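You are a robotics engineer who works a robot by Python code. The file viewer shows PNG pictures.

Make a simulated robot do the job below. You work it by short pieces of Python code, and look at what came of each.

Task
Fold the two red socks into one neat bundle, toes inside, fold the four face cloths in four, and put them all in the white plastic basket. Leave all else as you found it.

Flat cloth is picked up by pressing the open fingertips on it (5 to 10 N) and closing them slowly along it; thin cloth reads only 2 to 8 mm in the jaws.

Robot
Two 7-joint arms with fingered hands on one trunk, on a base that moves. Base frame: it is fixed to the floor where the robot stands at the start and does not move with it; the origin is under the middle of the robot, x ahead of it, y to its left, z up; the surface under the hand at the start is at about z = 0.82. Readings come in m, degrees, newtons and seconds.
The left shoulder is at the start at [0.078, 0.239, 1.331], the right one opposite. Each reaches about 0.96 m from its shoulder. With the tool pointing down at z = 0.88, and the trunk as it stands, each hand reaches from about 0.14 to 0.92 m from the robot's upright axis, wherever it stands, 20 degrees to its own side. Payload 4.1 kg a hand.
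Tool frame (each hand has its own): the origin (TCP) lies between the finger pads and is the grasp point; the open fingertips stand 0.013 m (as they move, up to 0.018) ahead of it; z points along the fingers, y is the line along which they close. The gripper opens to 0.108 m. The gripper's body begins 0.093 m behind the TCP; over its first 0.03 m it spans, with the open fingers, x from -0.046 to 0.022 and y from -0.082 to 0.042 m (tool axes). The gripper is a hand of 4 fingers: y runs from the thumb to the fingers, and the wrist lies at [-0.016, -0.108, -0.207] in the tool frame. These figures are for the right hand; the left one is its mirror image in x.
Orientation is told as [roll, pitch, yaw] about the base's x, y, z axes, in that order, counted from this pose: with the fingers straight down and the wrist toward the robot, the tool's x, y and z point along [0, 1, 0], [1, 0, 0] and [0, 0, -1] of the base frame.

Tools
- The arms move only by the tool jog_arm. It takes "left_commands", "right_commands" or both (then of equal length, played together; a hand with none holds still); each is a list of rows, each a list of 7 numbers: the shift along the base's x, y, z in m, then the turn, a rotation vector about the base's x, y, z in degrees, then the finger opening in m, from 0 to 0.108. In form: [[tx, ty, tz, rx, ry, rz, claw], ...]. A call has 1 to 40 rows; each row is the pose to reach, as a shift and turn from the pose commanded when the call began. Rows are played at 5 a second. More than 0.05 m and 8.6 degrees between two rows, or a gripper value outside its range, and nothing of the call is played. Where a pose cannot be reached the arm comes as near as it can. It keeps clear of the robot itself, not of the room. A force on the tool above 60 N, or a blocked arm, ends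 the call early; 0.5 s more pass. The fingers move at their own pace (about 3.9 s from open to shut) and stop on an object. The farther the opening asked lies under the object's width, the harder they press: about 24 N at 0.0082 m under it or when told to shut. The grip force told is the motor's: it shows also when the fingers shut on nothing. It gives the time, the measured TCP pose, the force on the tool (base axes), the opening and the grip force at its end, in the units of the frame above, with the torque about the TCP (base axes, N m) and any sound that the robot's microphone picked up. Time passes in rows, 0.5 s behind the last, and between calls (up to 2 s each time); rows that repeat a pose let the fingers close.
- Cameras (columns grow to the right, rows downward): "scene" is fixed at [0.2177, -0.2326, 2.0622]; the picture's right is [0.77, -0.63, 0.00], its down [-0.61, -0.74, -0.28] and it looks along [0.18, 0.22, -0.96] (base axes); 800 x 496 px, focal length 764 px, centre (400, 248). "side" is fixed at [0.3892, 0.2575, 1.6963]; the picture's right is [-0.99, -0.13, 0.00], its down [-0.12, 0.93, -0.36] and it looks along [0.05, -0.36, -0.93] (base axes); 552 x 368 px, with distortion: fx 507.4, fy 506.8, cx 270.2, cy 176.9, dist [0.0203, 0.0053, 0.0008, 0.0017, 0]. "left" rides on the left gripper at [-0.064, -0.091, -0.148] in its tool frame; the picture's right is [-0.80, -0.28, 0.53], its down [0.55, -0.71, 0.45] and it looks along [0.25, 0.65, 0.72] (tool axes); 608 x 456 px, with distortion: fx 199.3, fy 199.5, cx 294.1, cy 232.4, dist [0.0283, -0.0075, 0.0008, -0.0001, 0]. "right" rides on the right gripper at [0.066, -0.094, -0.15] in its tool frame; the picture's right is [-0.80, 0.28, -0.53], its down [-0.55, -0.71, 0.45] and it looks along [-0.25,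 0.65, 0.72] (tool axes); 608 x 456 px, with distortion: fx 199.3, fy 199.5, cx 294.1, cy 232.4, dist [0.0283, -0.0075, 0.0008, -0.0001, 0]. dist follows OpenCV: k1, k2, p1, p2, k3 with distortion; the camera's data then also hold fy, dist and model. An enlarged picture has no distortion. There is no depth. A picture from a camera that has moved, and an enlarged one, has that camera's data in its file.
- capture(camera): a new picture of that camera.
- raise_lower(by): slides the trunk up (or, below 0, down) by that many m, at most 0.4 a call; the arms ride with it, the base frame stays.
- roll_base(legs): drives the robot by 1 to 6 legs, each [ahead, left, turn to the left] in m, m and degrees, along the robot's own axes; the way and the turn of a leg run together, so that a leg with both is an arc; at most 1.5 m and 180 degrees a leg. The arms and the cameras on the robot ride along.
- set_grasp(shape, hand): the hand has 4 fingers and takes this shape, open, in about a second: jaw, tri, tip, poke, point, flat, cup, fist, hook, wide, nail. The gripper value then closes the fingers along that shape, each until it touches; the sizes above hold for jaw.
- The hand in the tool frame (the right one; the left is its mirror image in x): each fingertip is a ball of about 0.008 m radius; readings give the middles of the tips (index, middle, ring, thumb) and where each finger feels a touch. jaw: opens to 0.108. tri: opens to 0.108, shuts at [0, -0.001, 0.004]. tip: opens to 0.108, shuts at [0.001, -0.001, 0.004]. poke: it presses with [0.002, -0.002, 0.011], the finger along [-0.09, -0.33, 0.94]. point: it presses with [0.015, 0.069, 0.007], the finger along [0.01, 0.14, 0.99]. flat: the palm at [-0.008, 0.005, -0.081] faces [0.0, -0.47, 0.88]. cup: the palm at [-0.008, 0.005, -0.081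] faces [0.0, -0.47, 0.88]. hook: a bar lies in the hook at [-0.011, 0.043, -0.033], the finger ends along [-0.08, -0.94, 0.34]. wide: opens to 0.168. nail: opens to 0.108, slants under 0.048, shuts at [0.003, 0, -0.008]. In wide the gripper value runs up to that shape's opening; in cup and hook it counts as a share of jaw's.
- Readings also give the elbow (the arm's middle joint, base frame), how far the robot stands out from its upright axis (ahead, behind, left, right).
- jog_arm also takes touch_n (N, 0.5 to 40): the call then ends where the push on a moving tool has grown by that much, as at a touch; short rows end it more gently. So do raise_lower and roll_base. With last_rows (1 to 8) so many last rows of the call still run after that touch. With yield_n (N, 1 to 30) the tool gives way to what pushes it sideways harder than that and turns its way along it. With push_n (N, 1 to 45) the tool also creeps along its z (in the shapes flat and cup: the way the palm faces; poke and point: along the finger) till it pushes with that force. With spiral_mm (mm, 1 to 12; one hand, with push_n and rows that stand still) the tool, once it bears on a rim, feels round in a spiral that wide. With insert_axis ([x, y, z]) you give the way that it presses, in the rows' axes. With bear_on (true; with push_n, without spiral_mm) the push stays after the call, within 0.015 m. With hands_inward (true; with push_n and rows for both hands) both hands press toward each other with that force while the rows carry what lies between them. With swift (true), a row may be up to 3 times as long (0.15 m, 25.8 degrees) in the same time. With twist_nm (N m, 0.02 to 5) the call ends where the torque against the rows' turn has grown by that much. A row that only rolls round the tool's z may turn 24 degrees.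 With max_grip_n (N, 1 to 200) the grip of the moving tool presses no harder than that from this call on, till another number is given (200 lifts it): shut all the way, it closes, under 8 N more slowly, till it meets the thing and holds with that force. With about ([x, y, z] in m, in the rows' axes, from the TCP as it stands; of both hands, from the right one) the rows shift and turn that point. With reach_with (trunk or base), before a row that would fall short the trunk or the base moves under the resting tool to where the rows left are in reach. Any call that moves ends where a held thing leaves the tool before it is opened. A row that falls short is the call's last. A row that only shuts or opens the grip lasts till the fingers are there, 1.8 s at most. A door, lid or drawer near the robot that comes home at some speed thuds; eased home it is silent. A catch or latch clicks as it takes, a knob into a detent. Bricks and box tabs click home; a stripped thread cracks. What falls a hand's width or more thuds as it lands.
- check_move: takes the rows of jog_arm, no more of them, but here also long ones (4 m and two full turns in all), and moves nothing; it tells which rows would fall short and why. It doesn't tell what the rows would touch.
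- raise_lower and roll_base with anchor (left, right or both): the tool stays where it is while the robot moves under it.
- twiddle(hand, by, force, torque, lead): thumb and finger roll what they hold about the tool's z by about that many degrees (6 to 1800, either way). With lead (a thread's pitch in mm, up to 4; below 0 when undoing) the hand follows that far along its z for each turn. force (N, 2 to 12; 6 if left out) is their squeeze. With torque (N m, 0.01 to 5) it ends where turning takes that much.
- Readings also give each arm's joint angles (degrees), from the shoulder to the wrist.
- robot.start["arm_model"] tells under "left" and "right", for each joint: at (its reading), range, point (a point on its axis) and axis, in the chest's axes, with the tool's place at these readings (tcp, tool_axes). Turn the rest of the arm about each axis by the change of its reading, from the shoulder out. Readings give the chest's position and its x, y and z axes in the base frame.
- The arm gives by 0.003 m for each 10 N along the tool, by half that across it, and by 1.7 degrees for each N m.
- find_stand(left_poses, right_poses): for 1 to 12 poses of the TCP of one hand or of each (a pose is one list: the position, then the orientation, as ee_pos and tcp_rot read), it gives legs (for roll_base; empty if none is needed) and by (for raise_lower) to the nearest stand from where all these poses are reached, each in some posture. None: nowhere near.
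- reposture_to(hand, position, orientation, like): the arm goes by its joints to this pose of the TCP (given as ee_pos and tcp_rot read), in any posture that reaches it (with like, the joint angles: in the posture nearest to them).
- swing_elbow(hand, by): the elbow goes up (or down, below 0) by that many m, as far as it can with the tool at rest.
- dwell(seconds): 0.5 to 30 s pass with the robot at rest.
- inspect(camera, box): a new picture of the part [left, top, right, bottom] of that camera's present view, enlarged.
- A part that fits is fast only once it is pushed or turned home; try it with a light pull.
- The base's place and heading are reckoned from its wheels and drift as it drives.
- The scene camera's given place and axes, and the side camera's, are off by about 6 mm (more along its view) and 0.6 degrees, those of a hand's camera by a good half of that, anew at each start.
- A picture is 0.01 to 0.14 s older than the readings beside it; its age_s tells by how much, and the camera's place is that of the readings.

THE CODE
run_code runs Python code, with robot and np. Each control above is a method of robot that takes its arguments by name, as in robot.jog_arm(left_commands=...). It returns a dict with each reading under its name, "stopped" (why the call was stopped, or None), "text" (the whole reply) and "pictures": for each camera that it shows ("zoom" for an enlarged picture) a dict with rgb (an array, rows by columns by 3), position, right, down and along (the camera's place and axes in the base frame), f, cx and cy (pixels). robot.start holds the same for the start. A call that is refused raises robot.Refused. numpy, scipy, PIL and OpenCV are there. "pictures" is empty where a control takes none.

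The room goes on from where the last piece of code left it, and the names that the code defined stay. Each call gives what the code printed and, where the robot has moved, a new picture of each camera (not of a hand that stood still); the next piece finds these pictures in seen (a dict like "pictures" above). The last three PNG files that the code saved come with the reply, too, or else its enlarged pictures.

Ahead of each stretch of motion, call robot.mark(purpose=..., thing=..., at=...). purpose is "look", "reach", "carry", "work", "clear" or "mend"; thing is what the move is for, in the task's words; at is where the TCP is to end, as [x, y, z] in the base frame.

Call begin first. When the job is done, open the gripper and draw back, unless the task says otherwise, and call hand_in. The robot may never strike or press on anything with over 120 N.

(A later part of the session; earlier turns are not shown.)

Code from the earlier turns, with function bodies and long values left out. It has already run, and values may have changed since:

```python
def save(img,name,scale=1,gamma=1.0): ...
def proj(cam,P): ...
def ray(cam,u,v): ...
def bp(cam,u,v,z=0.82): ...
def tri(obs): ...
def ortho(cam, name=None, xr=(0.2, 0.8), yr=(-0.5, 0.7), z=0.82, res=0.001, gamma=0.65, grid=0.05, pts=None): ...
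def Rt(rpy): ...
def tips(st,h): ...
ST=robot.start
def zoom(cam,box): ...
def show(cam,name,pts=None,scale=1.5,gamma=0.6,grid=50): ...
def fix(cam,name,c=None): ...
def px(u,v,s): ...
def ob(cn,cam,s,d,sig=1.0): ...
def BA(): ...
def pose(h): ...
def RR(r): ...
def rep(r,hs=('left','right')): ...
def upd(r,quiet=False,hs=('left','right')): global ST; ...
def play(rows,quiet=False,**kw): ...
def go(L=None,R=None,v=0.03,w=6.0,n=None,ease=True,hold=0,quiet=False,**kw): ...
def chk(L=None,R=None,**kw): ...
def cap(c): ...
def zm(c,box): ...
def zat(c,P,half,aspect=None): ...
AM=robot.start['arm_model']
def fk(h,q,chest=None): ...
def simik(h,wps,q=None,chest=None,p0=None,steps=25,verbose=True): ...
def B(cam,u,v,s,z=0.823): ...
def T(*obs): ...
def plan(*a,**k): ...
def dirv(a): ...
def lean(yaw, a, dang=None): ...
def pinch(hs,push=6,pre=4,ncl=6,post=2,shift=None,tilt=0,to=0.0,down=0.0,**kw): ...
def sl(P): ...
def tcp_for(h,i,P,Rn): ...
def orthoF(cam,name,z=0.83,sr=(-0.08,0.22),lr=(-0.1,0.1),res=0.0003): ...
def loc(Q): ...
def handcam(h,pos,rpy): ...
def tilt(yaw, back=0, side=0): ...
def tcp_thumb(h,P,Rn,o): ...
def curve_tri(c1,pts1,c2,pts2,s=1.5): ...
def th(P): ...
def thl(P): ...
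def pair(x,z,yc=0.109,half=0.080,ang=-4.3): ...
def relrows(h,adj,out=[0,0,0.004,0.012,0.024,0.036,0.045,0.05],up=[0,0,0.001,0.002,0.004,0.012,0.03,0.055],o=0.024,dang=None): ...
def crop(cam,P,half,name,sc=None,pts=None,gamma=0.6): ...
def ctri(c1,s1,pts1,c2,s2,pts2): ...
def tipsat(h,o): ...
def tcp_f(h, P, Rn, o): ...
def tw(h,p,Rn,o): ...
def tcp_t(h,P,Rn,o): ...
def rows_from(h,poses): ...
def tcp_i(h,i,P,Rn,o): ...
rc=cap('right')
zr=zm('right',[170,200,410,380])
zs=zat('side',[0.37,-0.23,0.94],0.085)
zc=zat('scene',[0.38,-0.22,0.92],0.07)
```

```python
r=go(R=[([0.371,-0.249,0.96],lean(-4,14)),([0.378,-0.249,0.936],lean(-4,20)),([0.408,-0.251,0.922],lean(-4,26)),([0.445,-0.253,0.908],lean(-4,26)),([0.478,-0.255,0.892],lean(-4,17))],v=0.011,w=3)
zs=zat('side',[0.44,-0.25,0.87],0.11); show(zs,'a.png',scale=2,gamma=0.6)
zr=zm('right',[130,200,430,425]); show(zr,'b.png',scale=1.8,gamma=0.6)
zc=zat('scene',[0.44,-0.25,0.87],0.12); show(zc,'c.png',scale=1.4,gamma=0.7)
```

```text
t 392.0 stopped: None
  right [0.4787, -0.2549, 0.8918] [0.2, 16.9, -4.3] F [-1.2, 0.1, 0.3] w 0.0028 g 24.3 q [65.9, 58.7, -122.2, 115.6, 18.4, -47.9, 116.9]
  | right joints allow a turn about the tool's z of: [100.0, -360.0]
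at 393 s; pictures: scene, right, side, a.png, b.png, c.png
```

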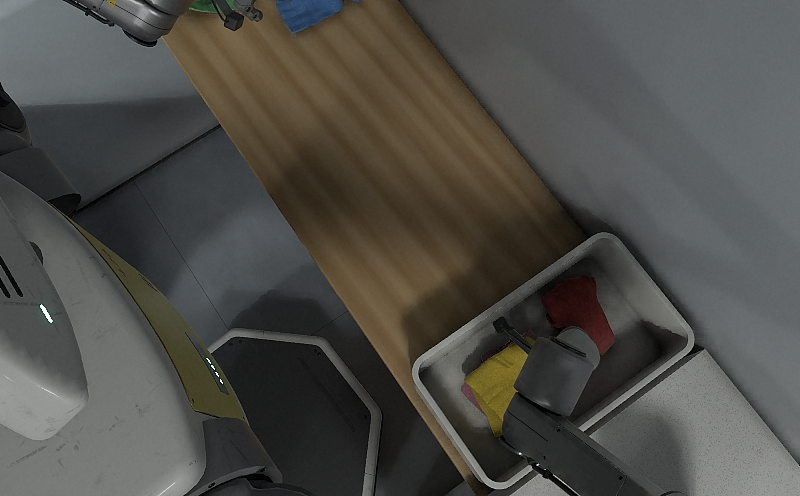

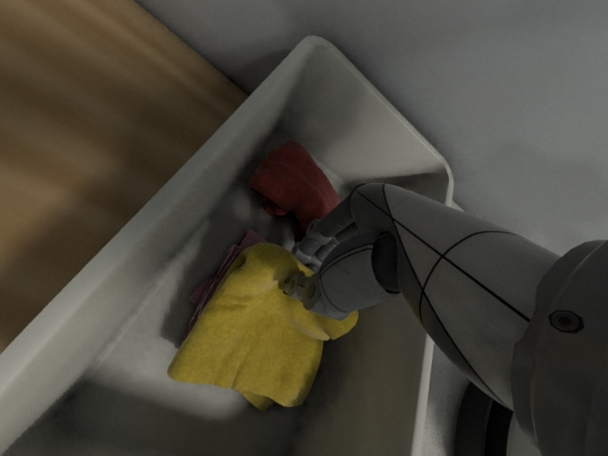

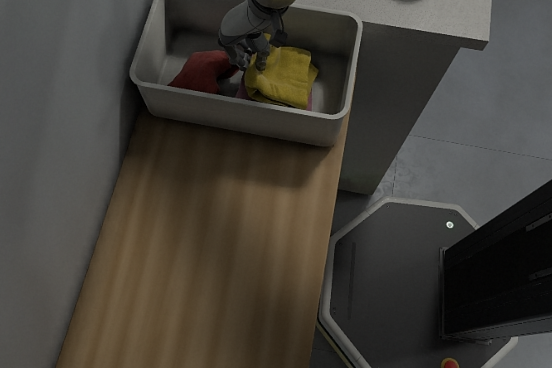

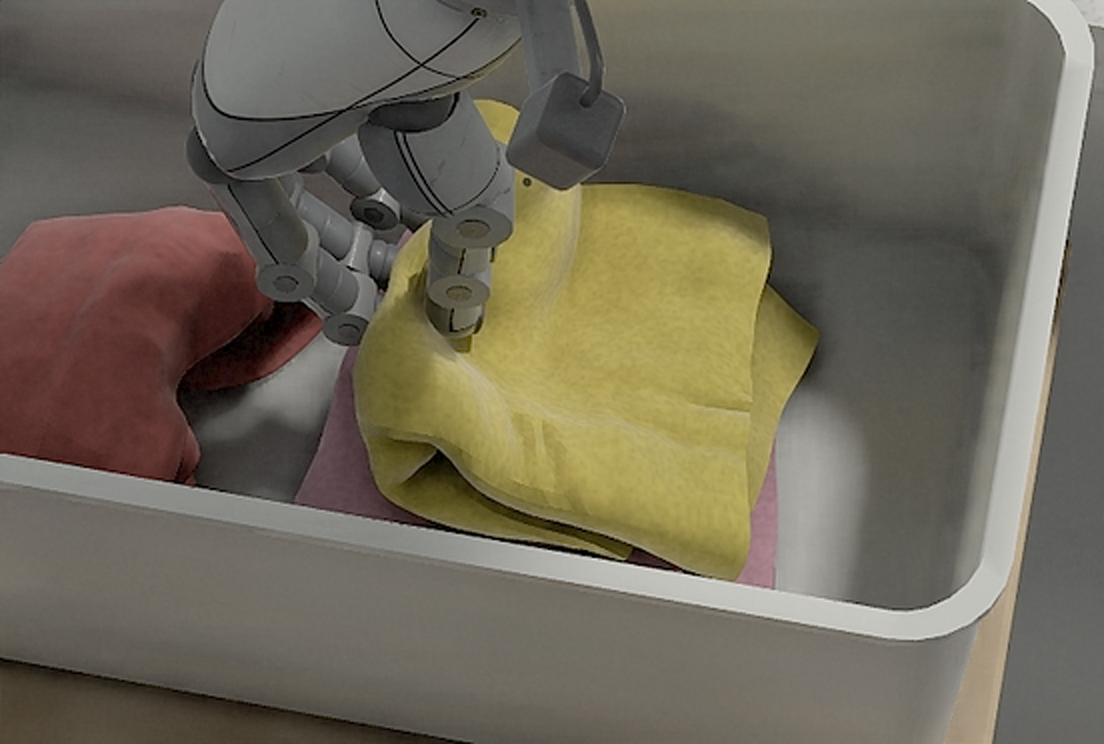

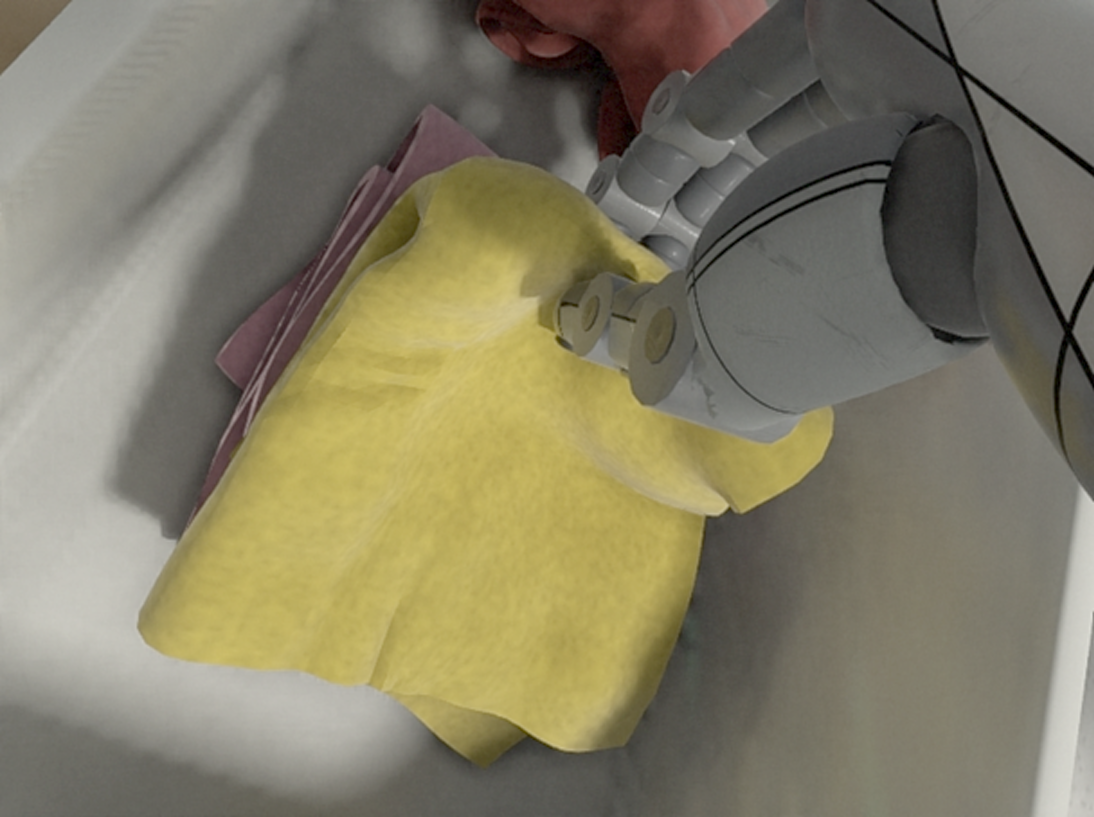

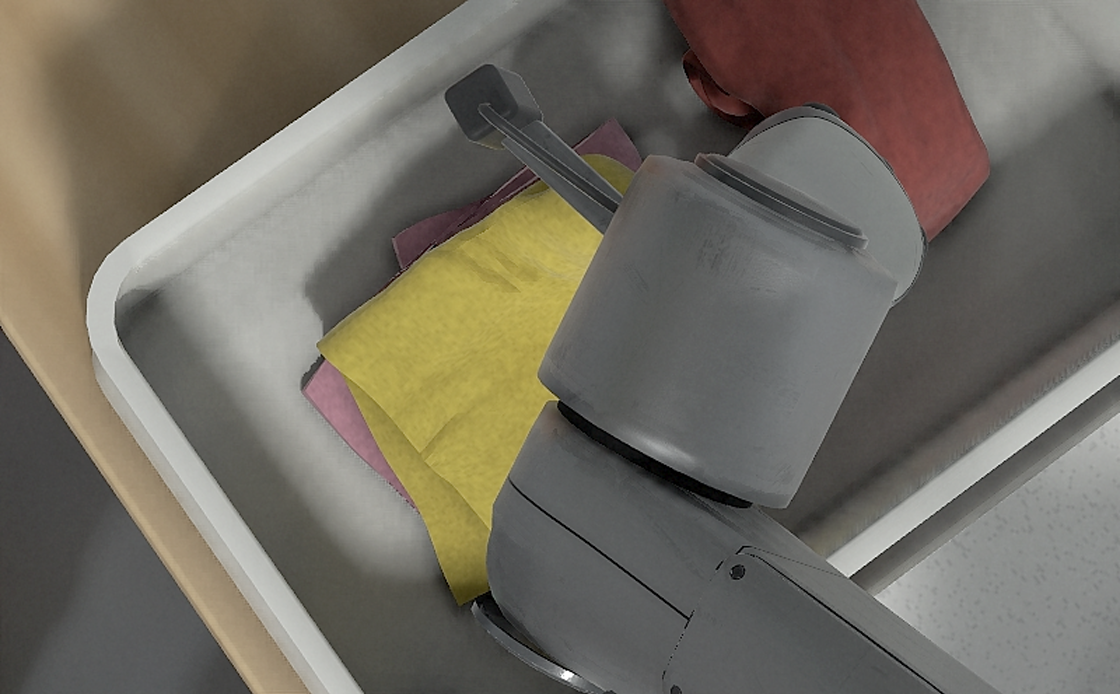

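```python
r=go(R=[([0.494,-0.256,0.880],lean(-4,10)),([0.502,-0.256,0.869],lean(-4,4))],v=0.008,w=3)
robot.mark(purpose='clear',thing='yellow face cloth',at=[0.52,-0.24,1.0])
rows=rows_from('right',[([0.502,-0.256,0.869],lean(-4,4),0.022),([0.503,-0.256,0.869],lean(-4,3),0.022),([0.507,-0.256,0.870],lean(-4,1),0.022),([0.514,-0.257,0.872],lean(-4,-2),0.022),([0.521,-0.257,0.876],lean(-4,-4),0.022),([0.527,-0.257,0.884],lean(-4,-5),0.022),([0.531,-0.257,0.90],lean(-4,-4),0.022),([0.532,-0.255,0.925],lean(-3,-2),0.022),([0.532,-0.25,0.955],lean(0,0),0.022)])
r=play({'right':rows})
zs=zat('side',[0.47,-0.25,0.87],0.12); show(zs,'a.png',scale=2,gamma=0.6)
zr=zm('right',[100,200,420,440]); show(zr,'b.png',scale=1.8,gamma=0.6)
```

```text
t 394.3 stopped: None
  right [0.5012, -0.2555, 0.8708] [0.0, 3.9, -3.9] F [-0.9, 0.7, 1.8] w 0.0024 g 23.3 q [56.5, 57.3, -117.2, 110.7, -0.5, -54.4, 124.0]
  | right joints allow a turn about the tool's z of: [100.0, -360.0]
t 396.9 stopped: None
  right [0.5318, -0.2502, 0.9534] [0.1, 0.0, -0.2] F [-0.5, -0.4, 0.2] w 0.0206 g 0.0 q [65.2, 63.1, -117.7, 119.3, 1.4, -55.0, 119.8]
  | right joints allow a turn about the tool's z of: [90.0, -360.0]
at 397 s; pictures: scene, right, side, a.png, b.png
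```

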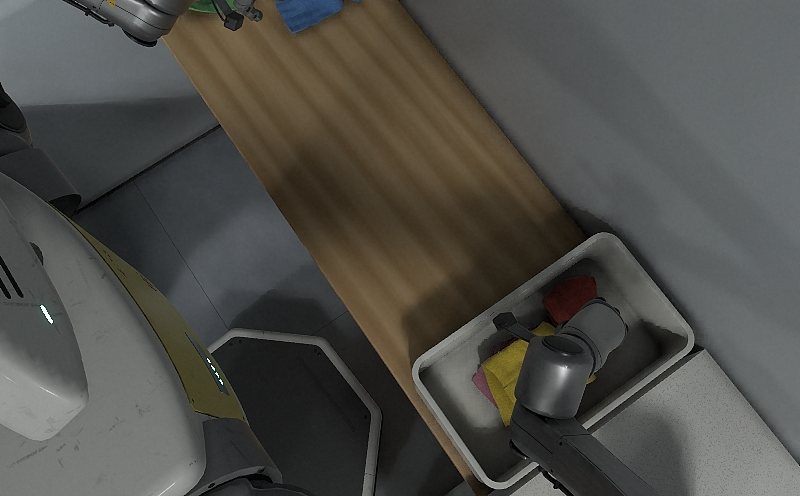

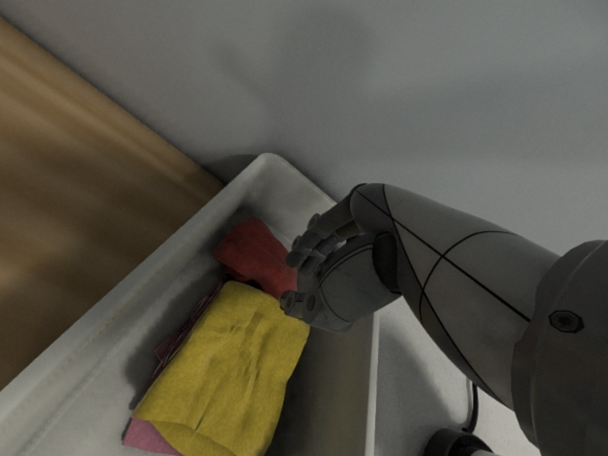

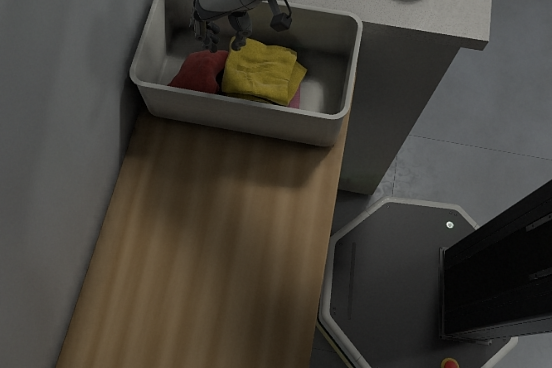

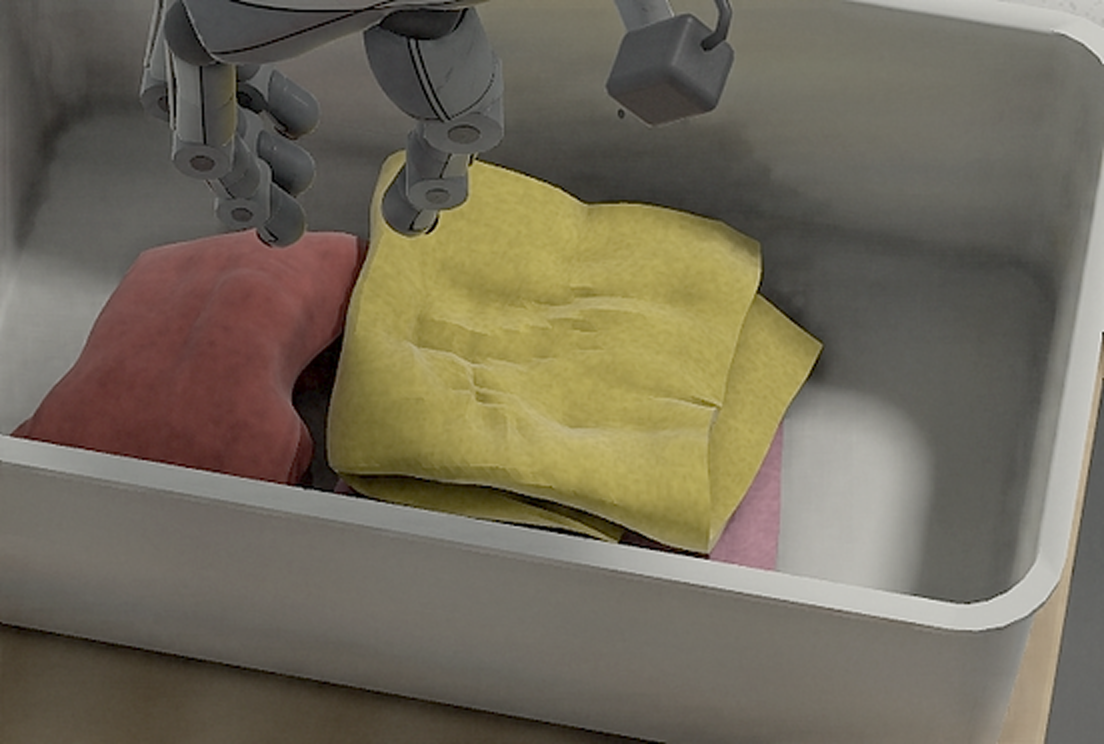

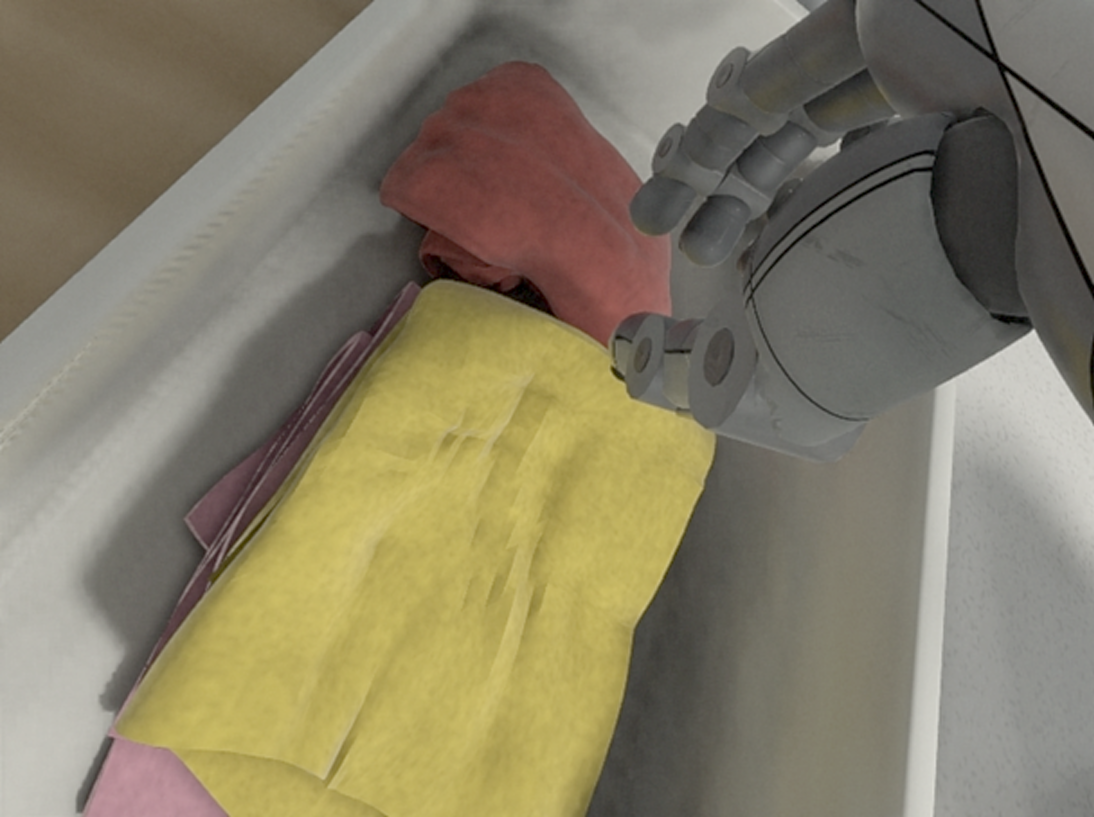

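```python
zs=zat('side',[0.45,-0.25,0.85],0.10); show(zs,'a.png',scale=2,gamma=0.6)
rc=cap('right'); 
ortho(zs,'b.png',xr=(0.32,0.60),yr=(-0.37,-0.15),z=0.853,res=0.0003,grid=0.02)
zc=zat('scene',[0.42,-0.25,0.85],0.10); show(zc,'c.png',scale=1.4,gamma=0.7)
```

```text
at 397 s; pictures: a.png, b.png, c.png
```

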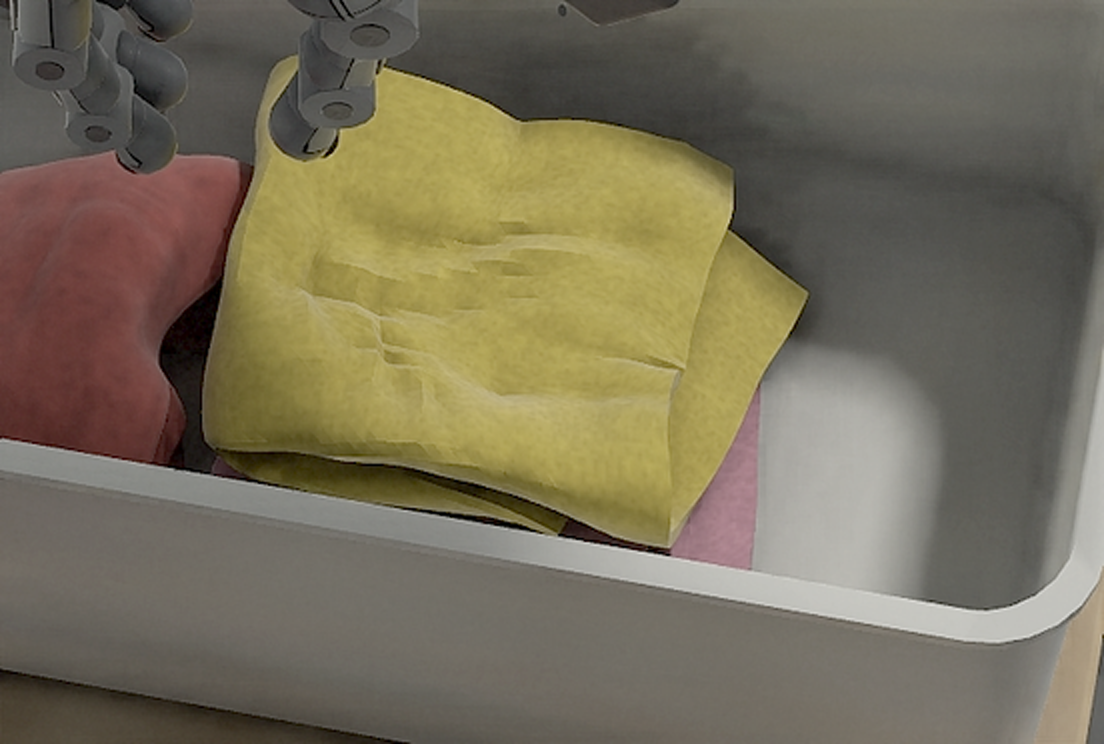

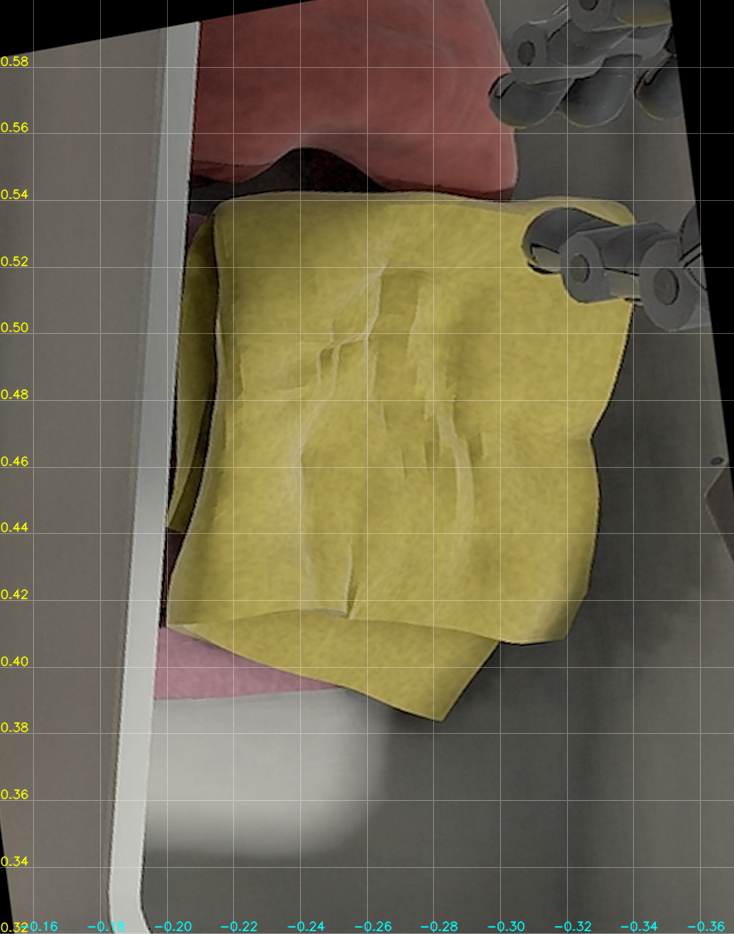

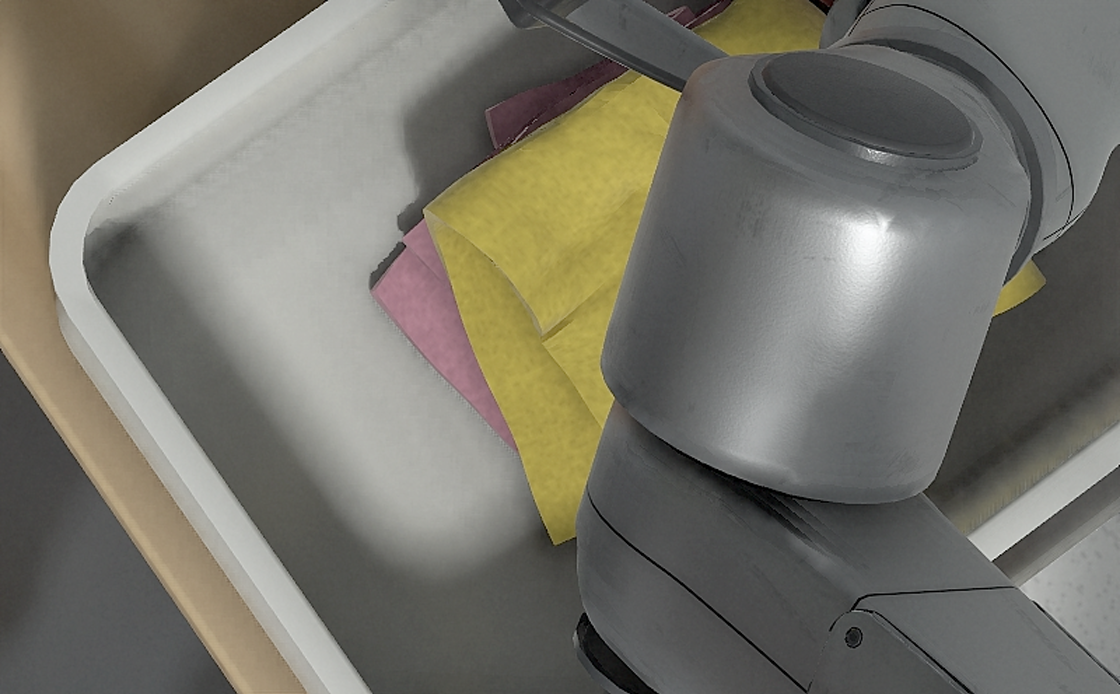

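```python
robot.mark(purpose='mend',thing='yellow face cloth (layers slid apart; take it out to refold)',at=[0.447,-0.287,0.862])
Rn=tilt(12,0,8)
simik('right',[([0.447,-0.287,0.866],Rn)])
r=go(R=[([0.49,-0.27,0.925],tilt(8,0,4),0.036),([0.450,-0.286,0.885],Rn,0.036),([0.447,-0.287,0.864],Rn,0.036)],v=0.018,w=4,touch_n=None) if False else go(R=[([0.49,-0.27,0.925],tilt(8,0,4),0.036),([0.450,-0.286,0.885],Rn,0.036),([0.447,-0.287,0.865],Rn,0.036)],v=0.018,w=4)
print(tips(ST,'right').round(4))
zs=zat('side',[0.45,-0.27,0.87],0.10); show(zs,'a.png',scale=2,gamma=0.6)
```

```text
right [ 0.447 -0.287  0.866] err 0.000 q [  54.   61. -124.  113.  -18.  -56.  118.] elbow [ 0.315 -0.527  1.317] wrist [ 0.338 -0.297  1.073]
t 399.1 stopped: None
  right [0.4477, -0.2875, 0.8664] [-8.2, -0.1, 12.1] F [1.2, -0.6, 4.5] w 0.0357 g 0.1 q [53.5, 61.4, -123.4, 113.5, -18.4, -56.1, 117.4]
  | right joints allow a turn about the tool's z of: [100.0, -330.0]
[[ 0.4706 -0.2753  0.8601]
 [ 0.4758 -0.293   0.8643]
 [ 0.4789 -0.3096  0.8705]
 [ 0.4231 -0.2962  0.8638]]
at 399 s; pictures: scene, right, side, a.png
```

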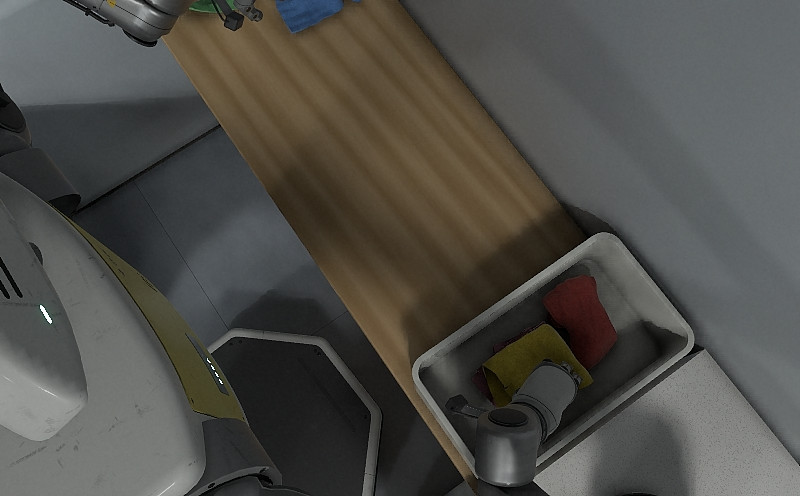

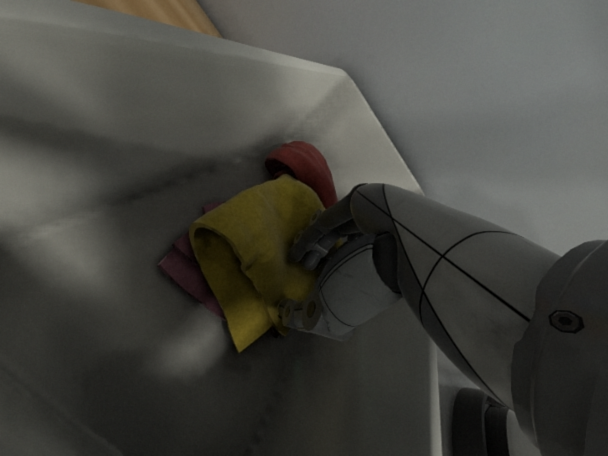

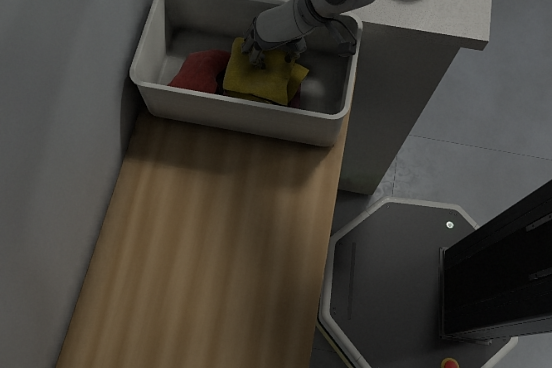

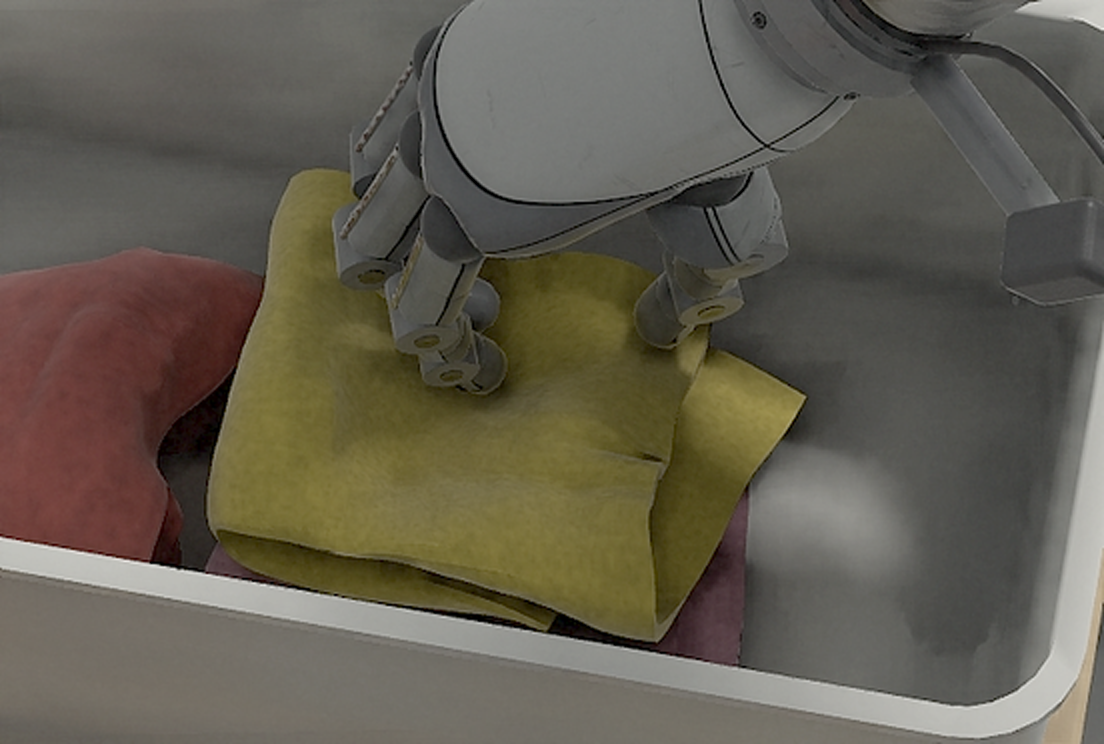

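```python
r=go(R=[([0.447,-0.286,0.859],tilt(12,-8,5),None)],n=2)
r=pinch(['right'],push=6,pre=1,ncl=7,post=3)
print(tips(ST,'right').round(4))
zs=zat('side',[0.45,-0.27,0.87],0.10); show(zs,'a.png',scale=2,gamma=0.6)
zr=zm('right',[130,180,400,383]); show(zr,'b.png',scale=1.8,gamma=0.6)
```

```text
t 400.0 stopped: None
  right [0.4465, -0.2863, 0.8602] [-5.1, -8.2, 12.3] F [-1.0, -1.7, 6.4] w 0.036 g 0.1 q [46.8, 62.5, -119.4, 109.3, -32.7, -55.8, 125.5]
  | right joints allow a turn about the tool's z of: [110.0, -40.0]
t 403.0 stopped: None
  right [0.4471, -0.2848, 0.8603] [-5.0, -8.3, 12.5] F [1.9, 1.5, 6.2] w 0.0109 g 24.5 q [46.8, 62.5, -119.3, 109.2, -33.0, -55.6, 125.6]
  | left_mean force: [-0.43, 0.18, 0.63]
  | right_mean force: [1.4, 0.21, 6.04]
  | right joints allow a turn about the tool's z of: [110.0, -40.0]
[[ 0.4608 -0.2743  0.8586]
 [ 0.4606 -0.293   0.8589]
 [ 0.461  -0.3114  0.864 ]
 [ 0.443  -0.2845  0.8601]]
at 403 s; pictures: scene, right, side, a.png, b.png
```

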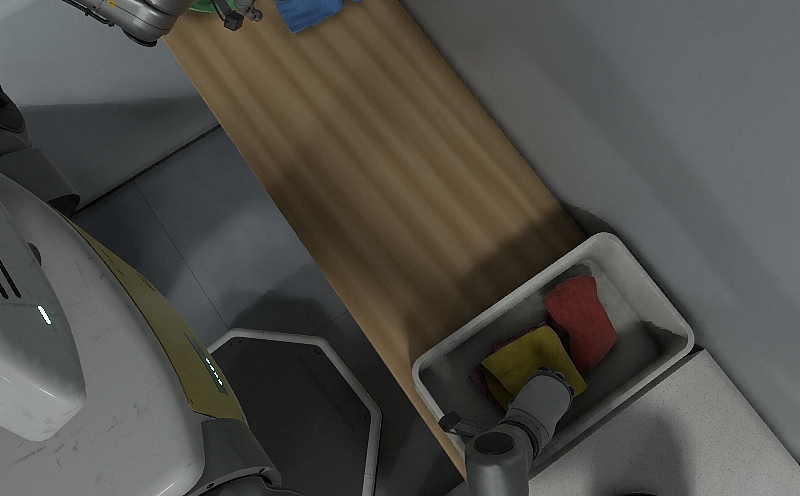

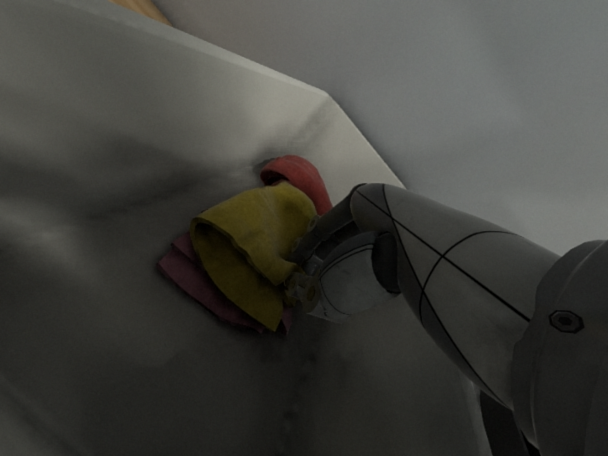

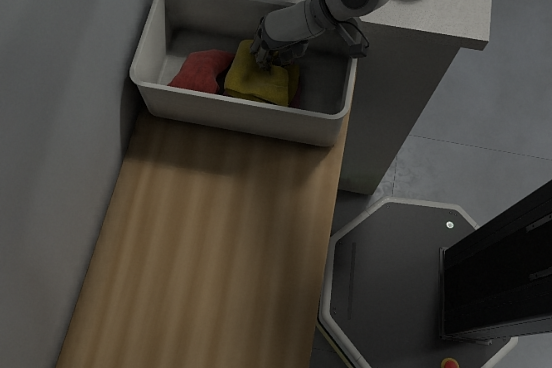

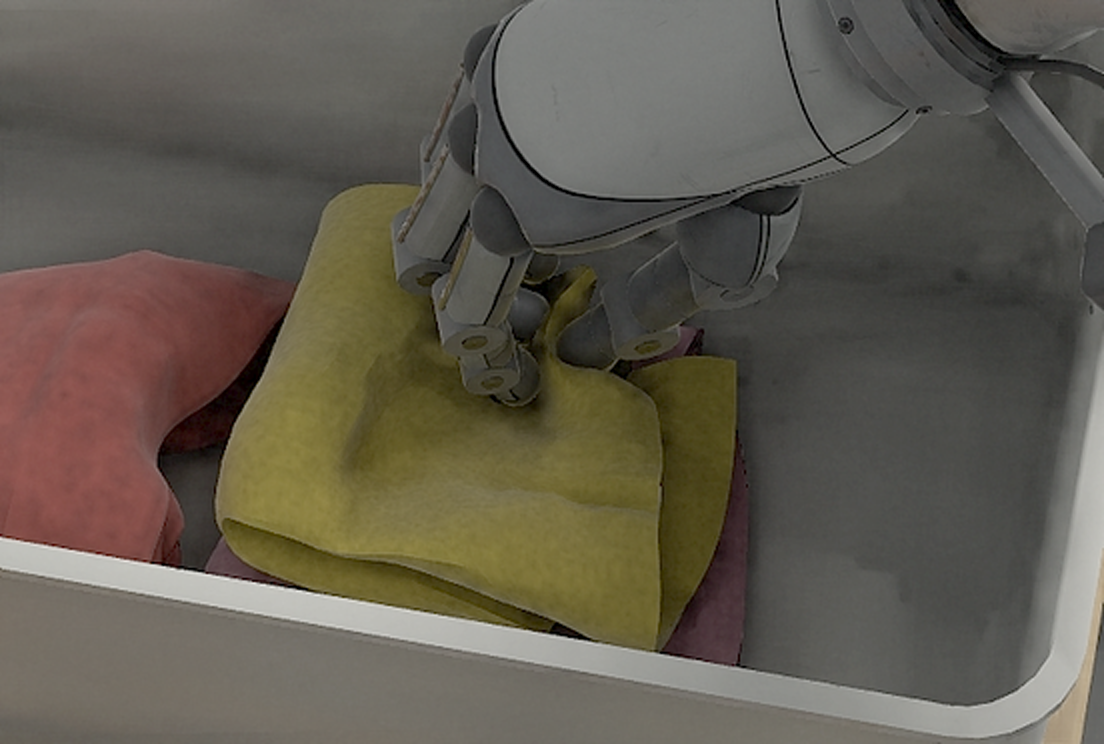

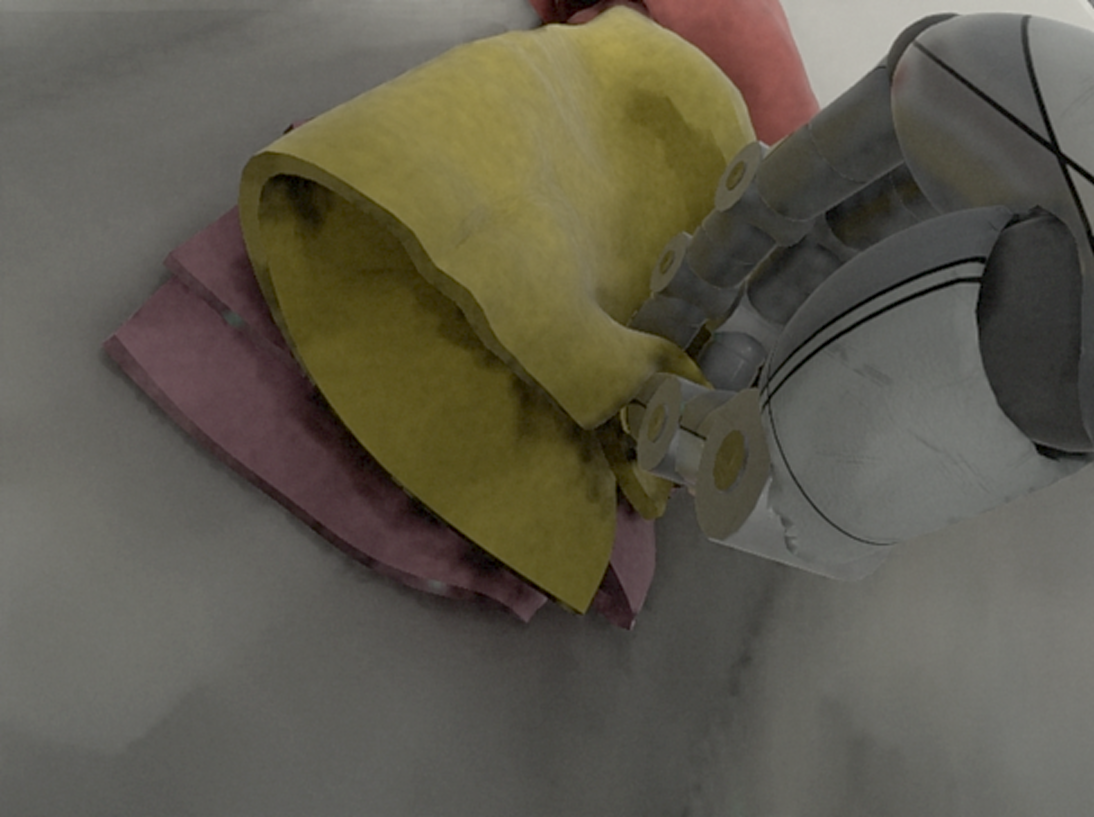

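```python
Rw=[([0.452,-0.275,0.94],tilt(12,0,3)),([0.48,-0.255,1.06],lean(12,6)),([0.51,-0.20,1.18],lean(22,4)),([0.52,-0.05,1.23],lean(40,0)),([0.51,0.13,1.24],lean(50,0))]
simik('right',[(w[0],w[1]) for w in Rw])
chk(R=Rw,v=0.025)
print(AM['right']['range'],AM['left']['range'])
Lr=tilt(-32,0,72)
simik('left',[([0.48,0.42,1.0],tilt(-10,0,35)),([0.47,0.36,1.02],Lr)])
```

```text
right [ 0.452 -0.275  0.94 ] err 0.000 q [  60.   69. -123.  123.  -14.  -52.  115.] elbow [ 0.302 -0.549  1.372] wrist [ 0.347 -0.303  1.147]
right [ 0.48  -0.255  1.06 ] err 0.000 q [  82.   76. -126.  136.   13.  -47.  103.] elbow [ 0.307 -0.546  1.478] wrist [ 0.399 -0.289  1.277]
right [ 0.51 -0.2   1.18] err 0.000 q [ 103.   76. -126.  141.   35.  -43.   89.] elbow [ 0.309 -0.52   1.565] wrist [ 0.429 -0.25   1.394]
right [ 0.52 -0.05  1.23] err 0.000 q [ 110.   59. -118.  136.   41.  -38.   87.] elbow [ 0.38  -0.425  1.599] wrist [ 0.447 -0.132  1.437]
right [0.51 0.13 1.24] err 0.000 q [ 115.   34. -110.  122.   51.  -36.   89.] elbow [ 0.432 -0.262  1.613] wrist [0.453 0.037 1.447]
29 rows
every row is in reach
right fingertips at the last pose, as now bent (base frame): [[0.513, 0.146, 1.233], [0.524, 0.132, 1.233], [0.536, 0.118, 1.237], [0.505, 0.128, 1.237]]
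[[-66.0, 170.0], [-23.0, 147.0], [-147.0, 147.0], [2.0, 144.0], [-164.0, 164.0], [-115.0, 115.0], [-172.0, 172.0]] [[-66.0, 170.0], [-23.0, 147.0], [-147.0, 147.0], [2.0, 144.0], [-164.0, 164.0], [-115.0, 115.0], [-172.0, 172.0]]
left [0.48 0.42 1.  ] err 0.000 q [ 23.  88. -75.  99.  10.  19.  99.] elbow [0.147 0.617 1.384] wrist [0.396 0.569 1.16 ]
left [0.47 0.36 1.02] err 0.000 q [ 37.  69. -90.  67.   7.  73. 115.] elbow [0.238 0.569 1.299] wrist [0.485 0.589 1.068]
at 403 s; pictures: scene, side
```

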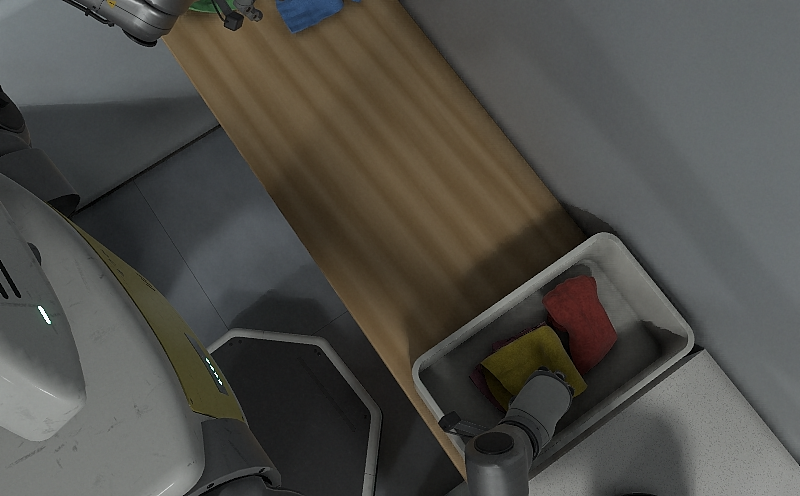

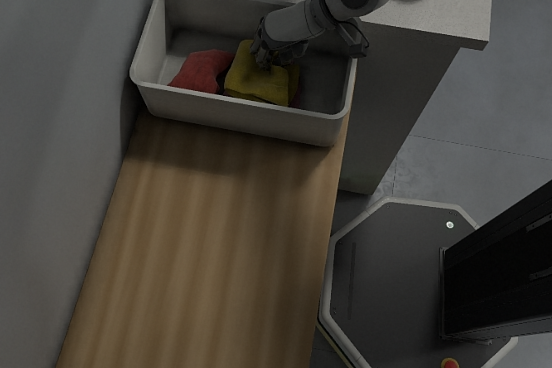

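```python
robot.mark(purpose='mend',thing='yellow face cloth (hang it open to refold)',at=[0.51,0.13,1.24])
p,r0=pose('left')
Lw=[(p,r0,0.034),([0.495,0.445,0.995],tilt(10,-2,8),0.034),([0.485,0.425,1.005],tilt(-5,0,28),0.034),([0.475,0.39,1.015],tilt(-22,0,50),0.034),([0.47,0.35,1.02],tilt(-32,0,62),0.034)]
r=go(L=Lw,R=Rw,v=0.025)
lc=cap('left'); show(lc,'a.png',scale=2)
zs=zat('side',[0.5,0.13,1.1],0.16); show(zs,'b.png',scale=2,gamma=0.6)
zc=zat('scene',[0.5,0.13,1.1],0.2); show(zc,'c.png',scale=1.4,gamma=0.7)
```

```text
t 409.4 stopped: None
  left [0.4705, 0.3502, 1.0202] [-61.9, -0.3, -32.1] F [-0.2, 0.9, 0.7] w 0.0347 g 0.0 q [36.5, 74.4, -87.5, 77.9, 2.0, 60.6, 112.2]
  right [0.5098, 0.1291, 1.2364] [0.1, 0.4, 49.3] F [-1.7, -0.4, -0.1] w 0.0053 g 23.8 q [114.8, 34.1, -109.3, 123.5, 50.4, -38.0, 89.6]
  | left joints allow a turn about the tool's z of: [60.0, -50.0]
  | right joints allow a turn about the tool's z of: [120.0, -100.0]
at 412 s; pictures: scene, right, left, side, a.png, b.png, c.png
```

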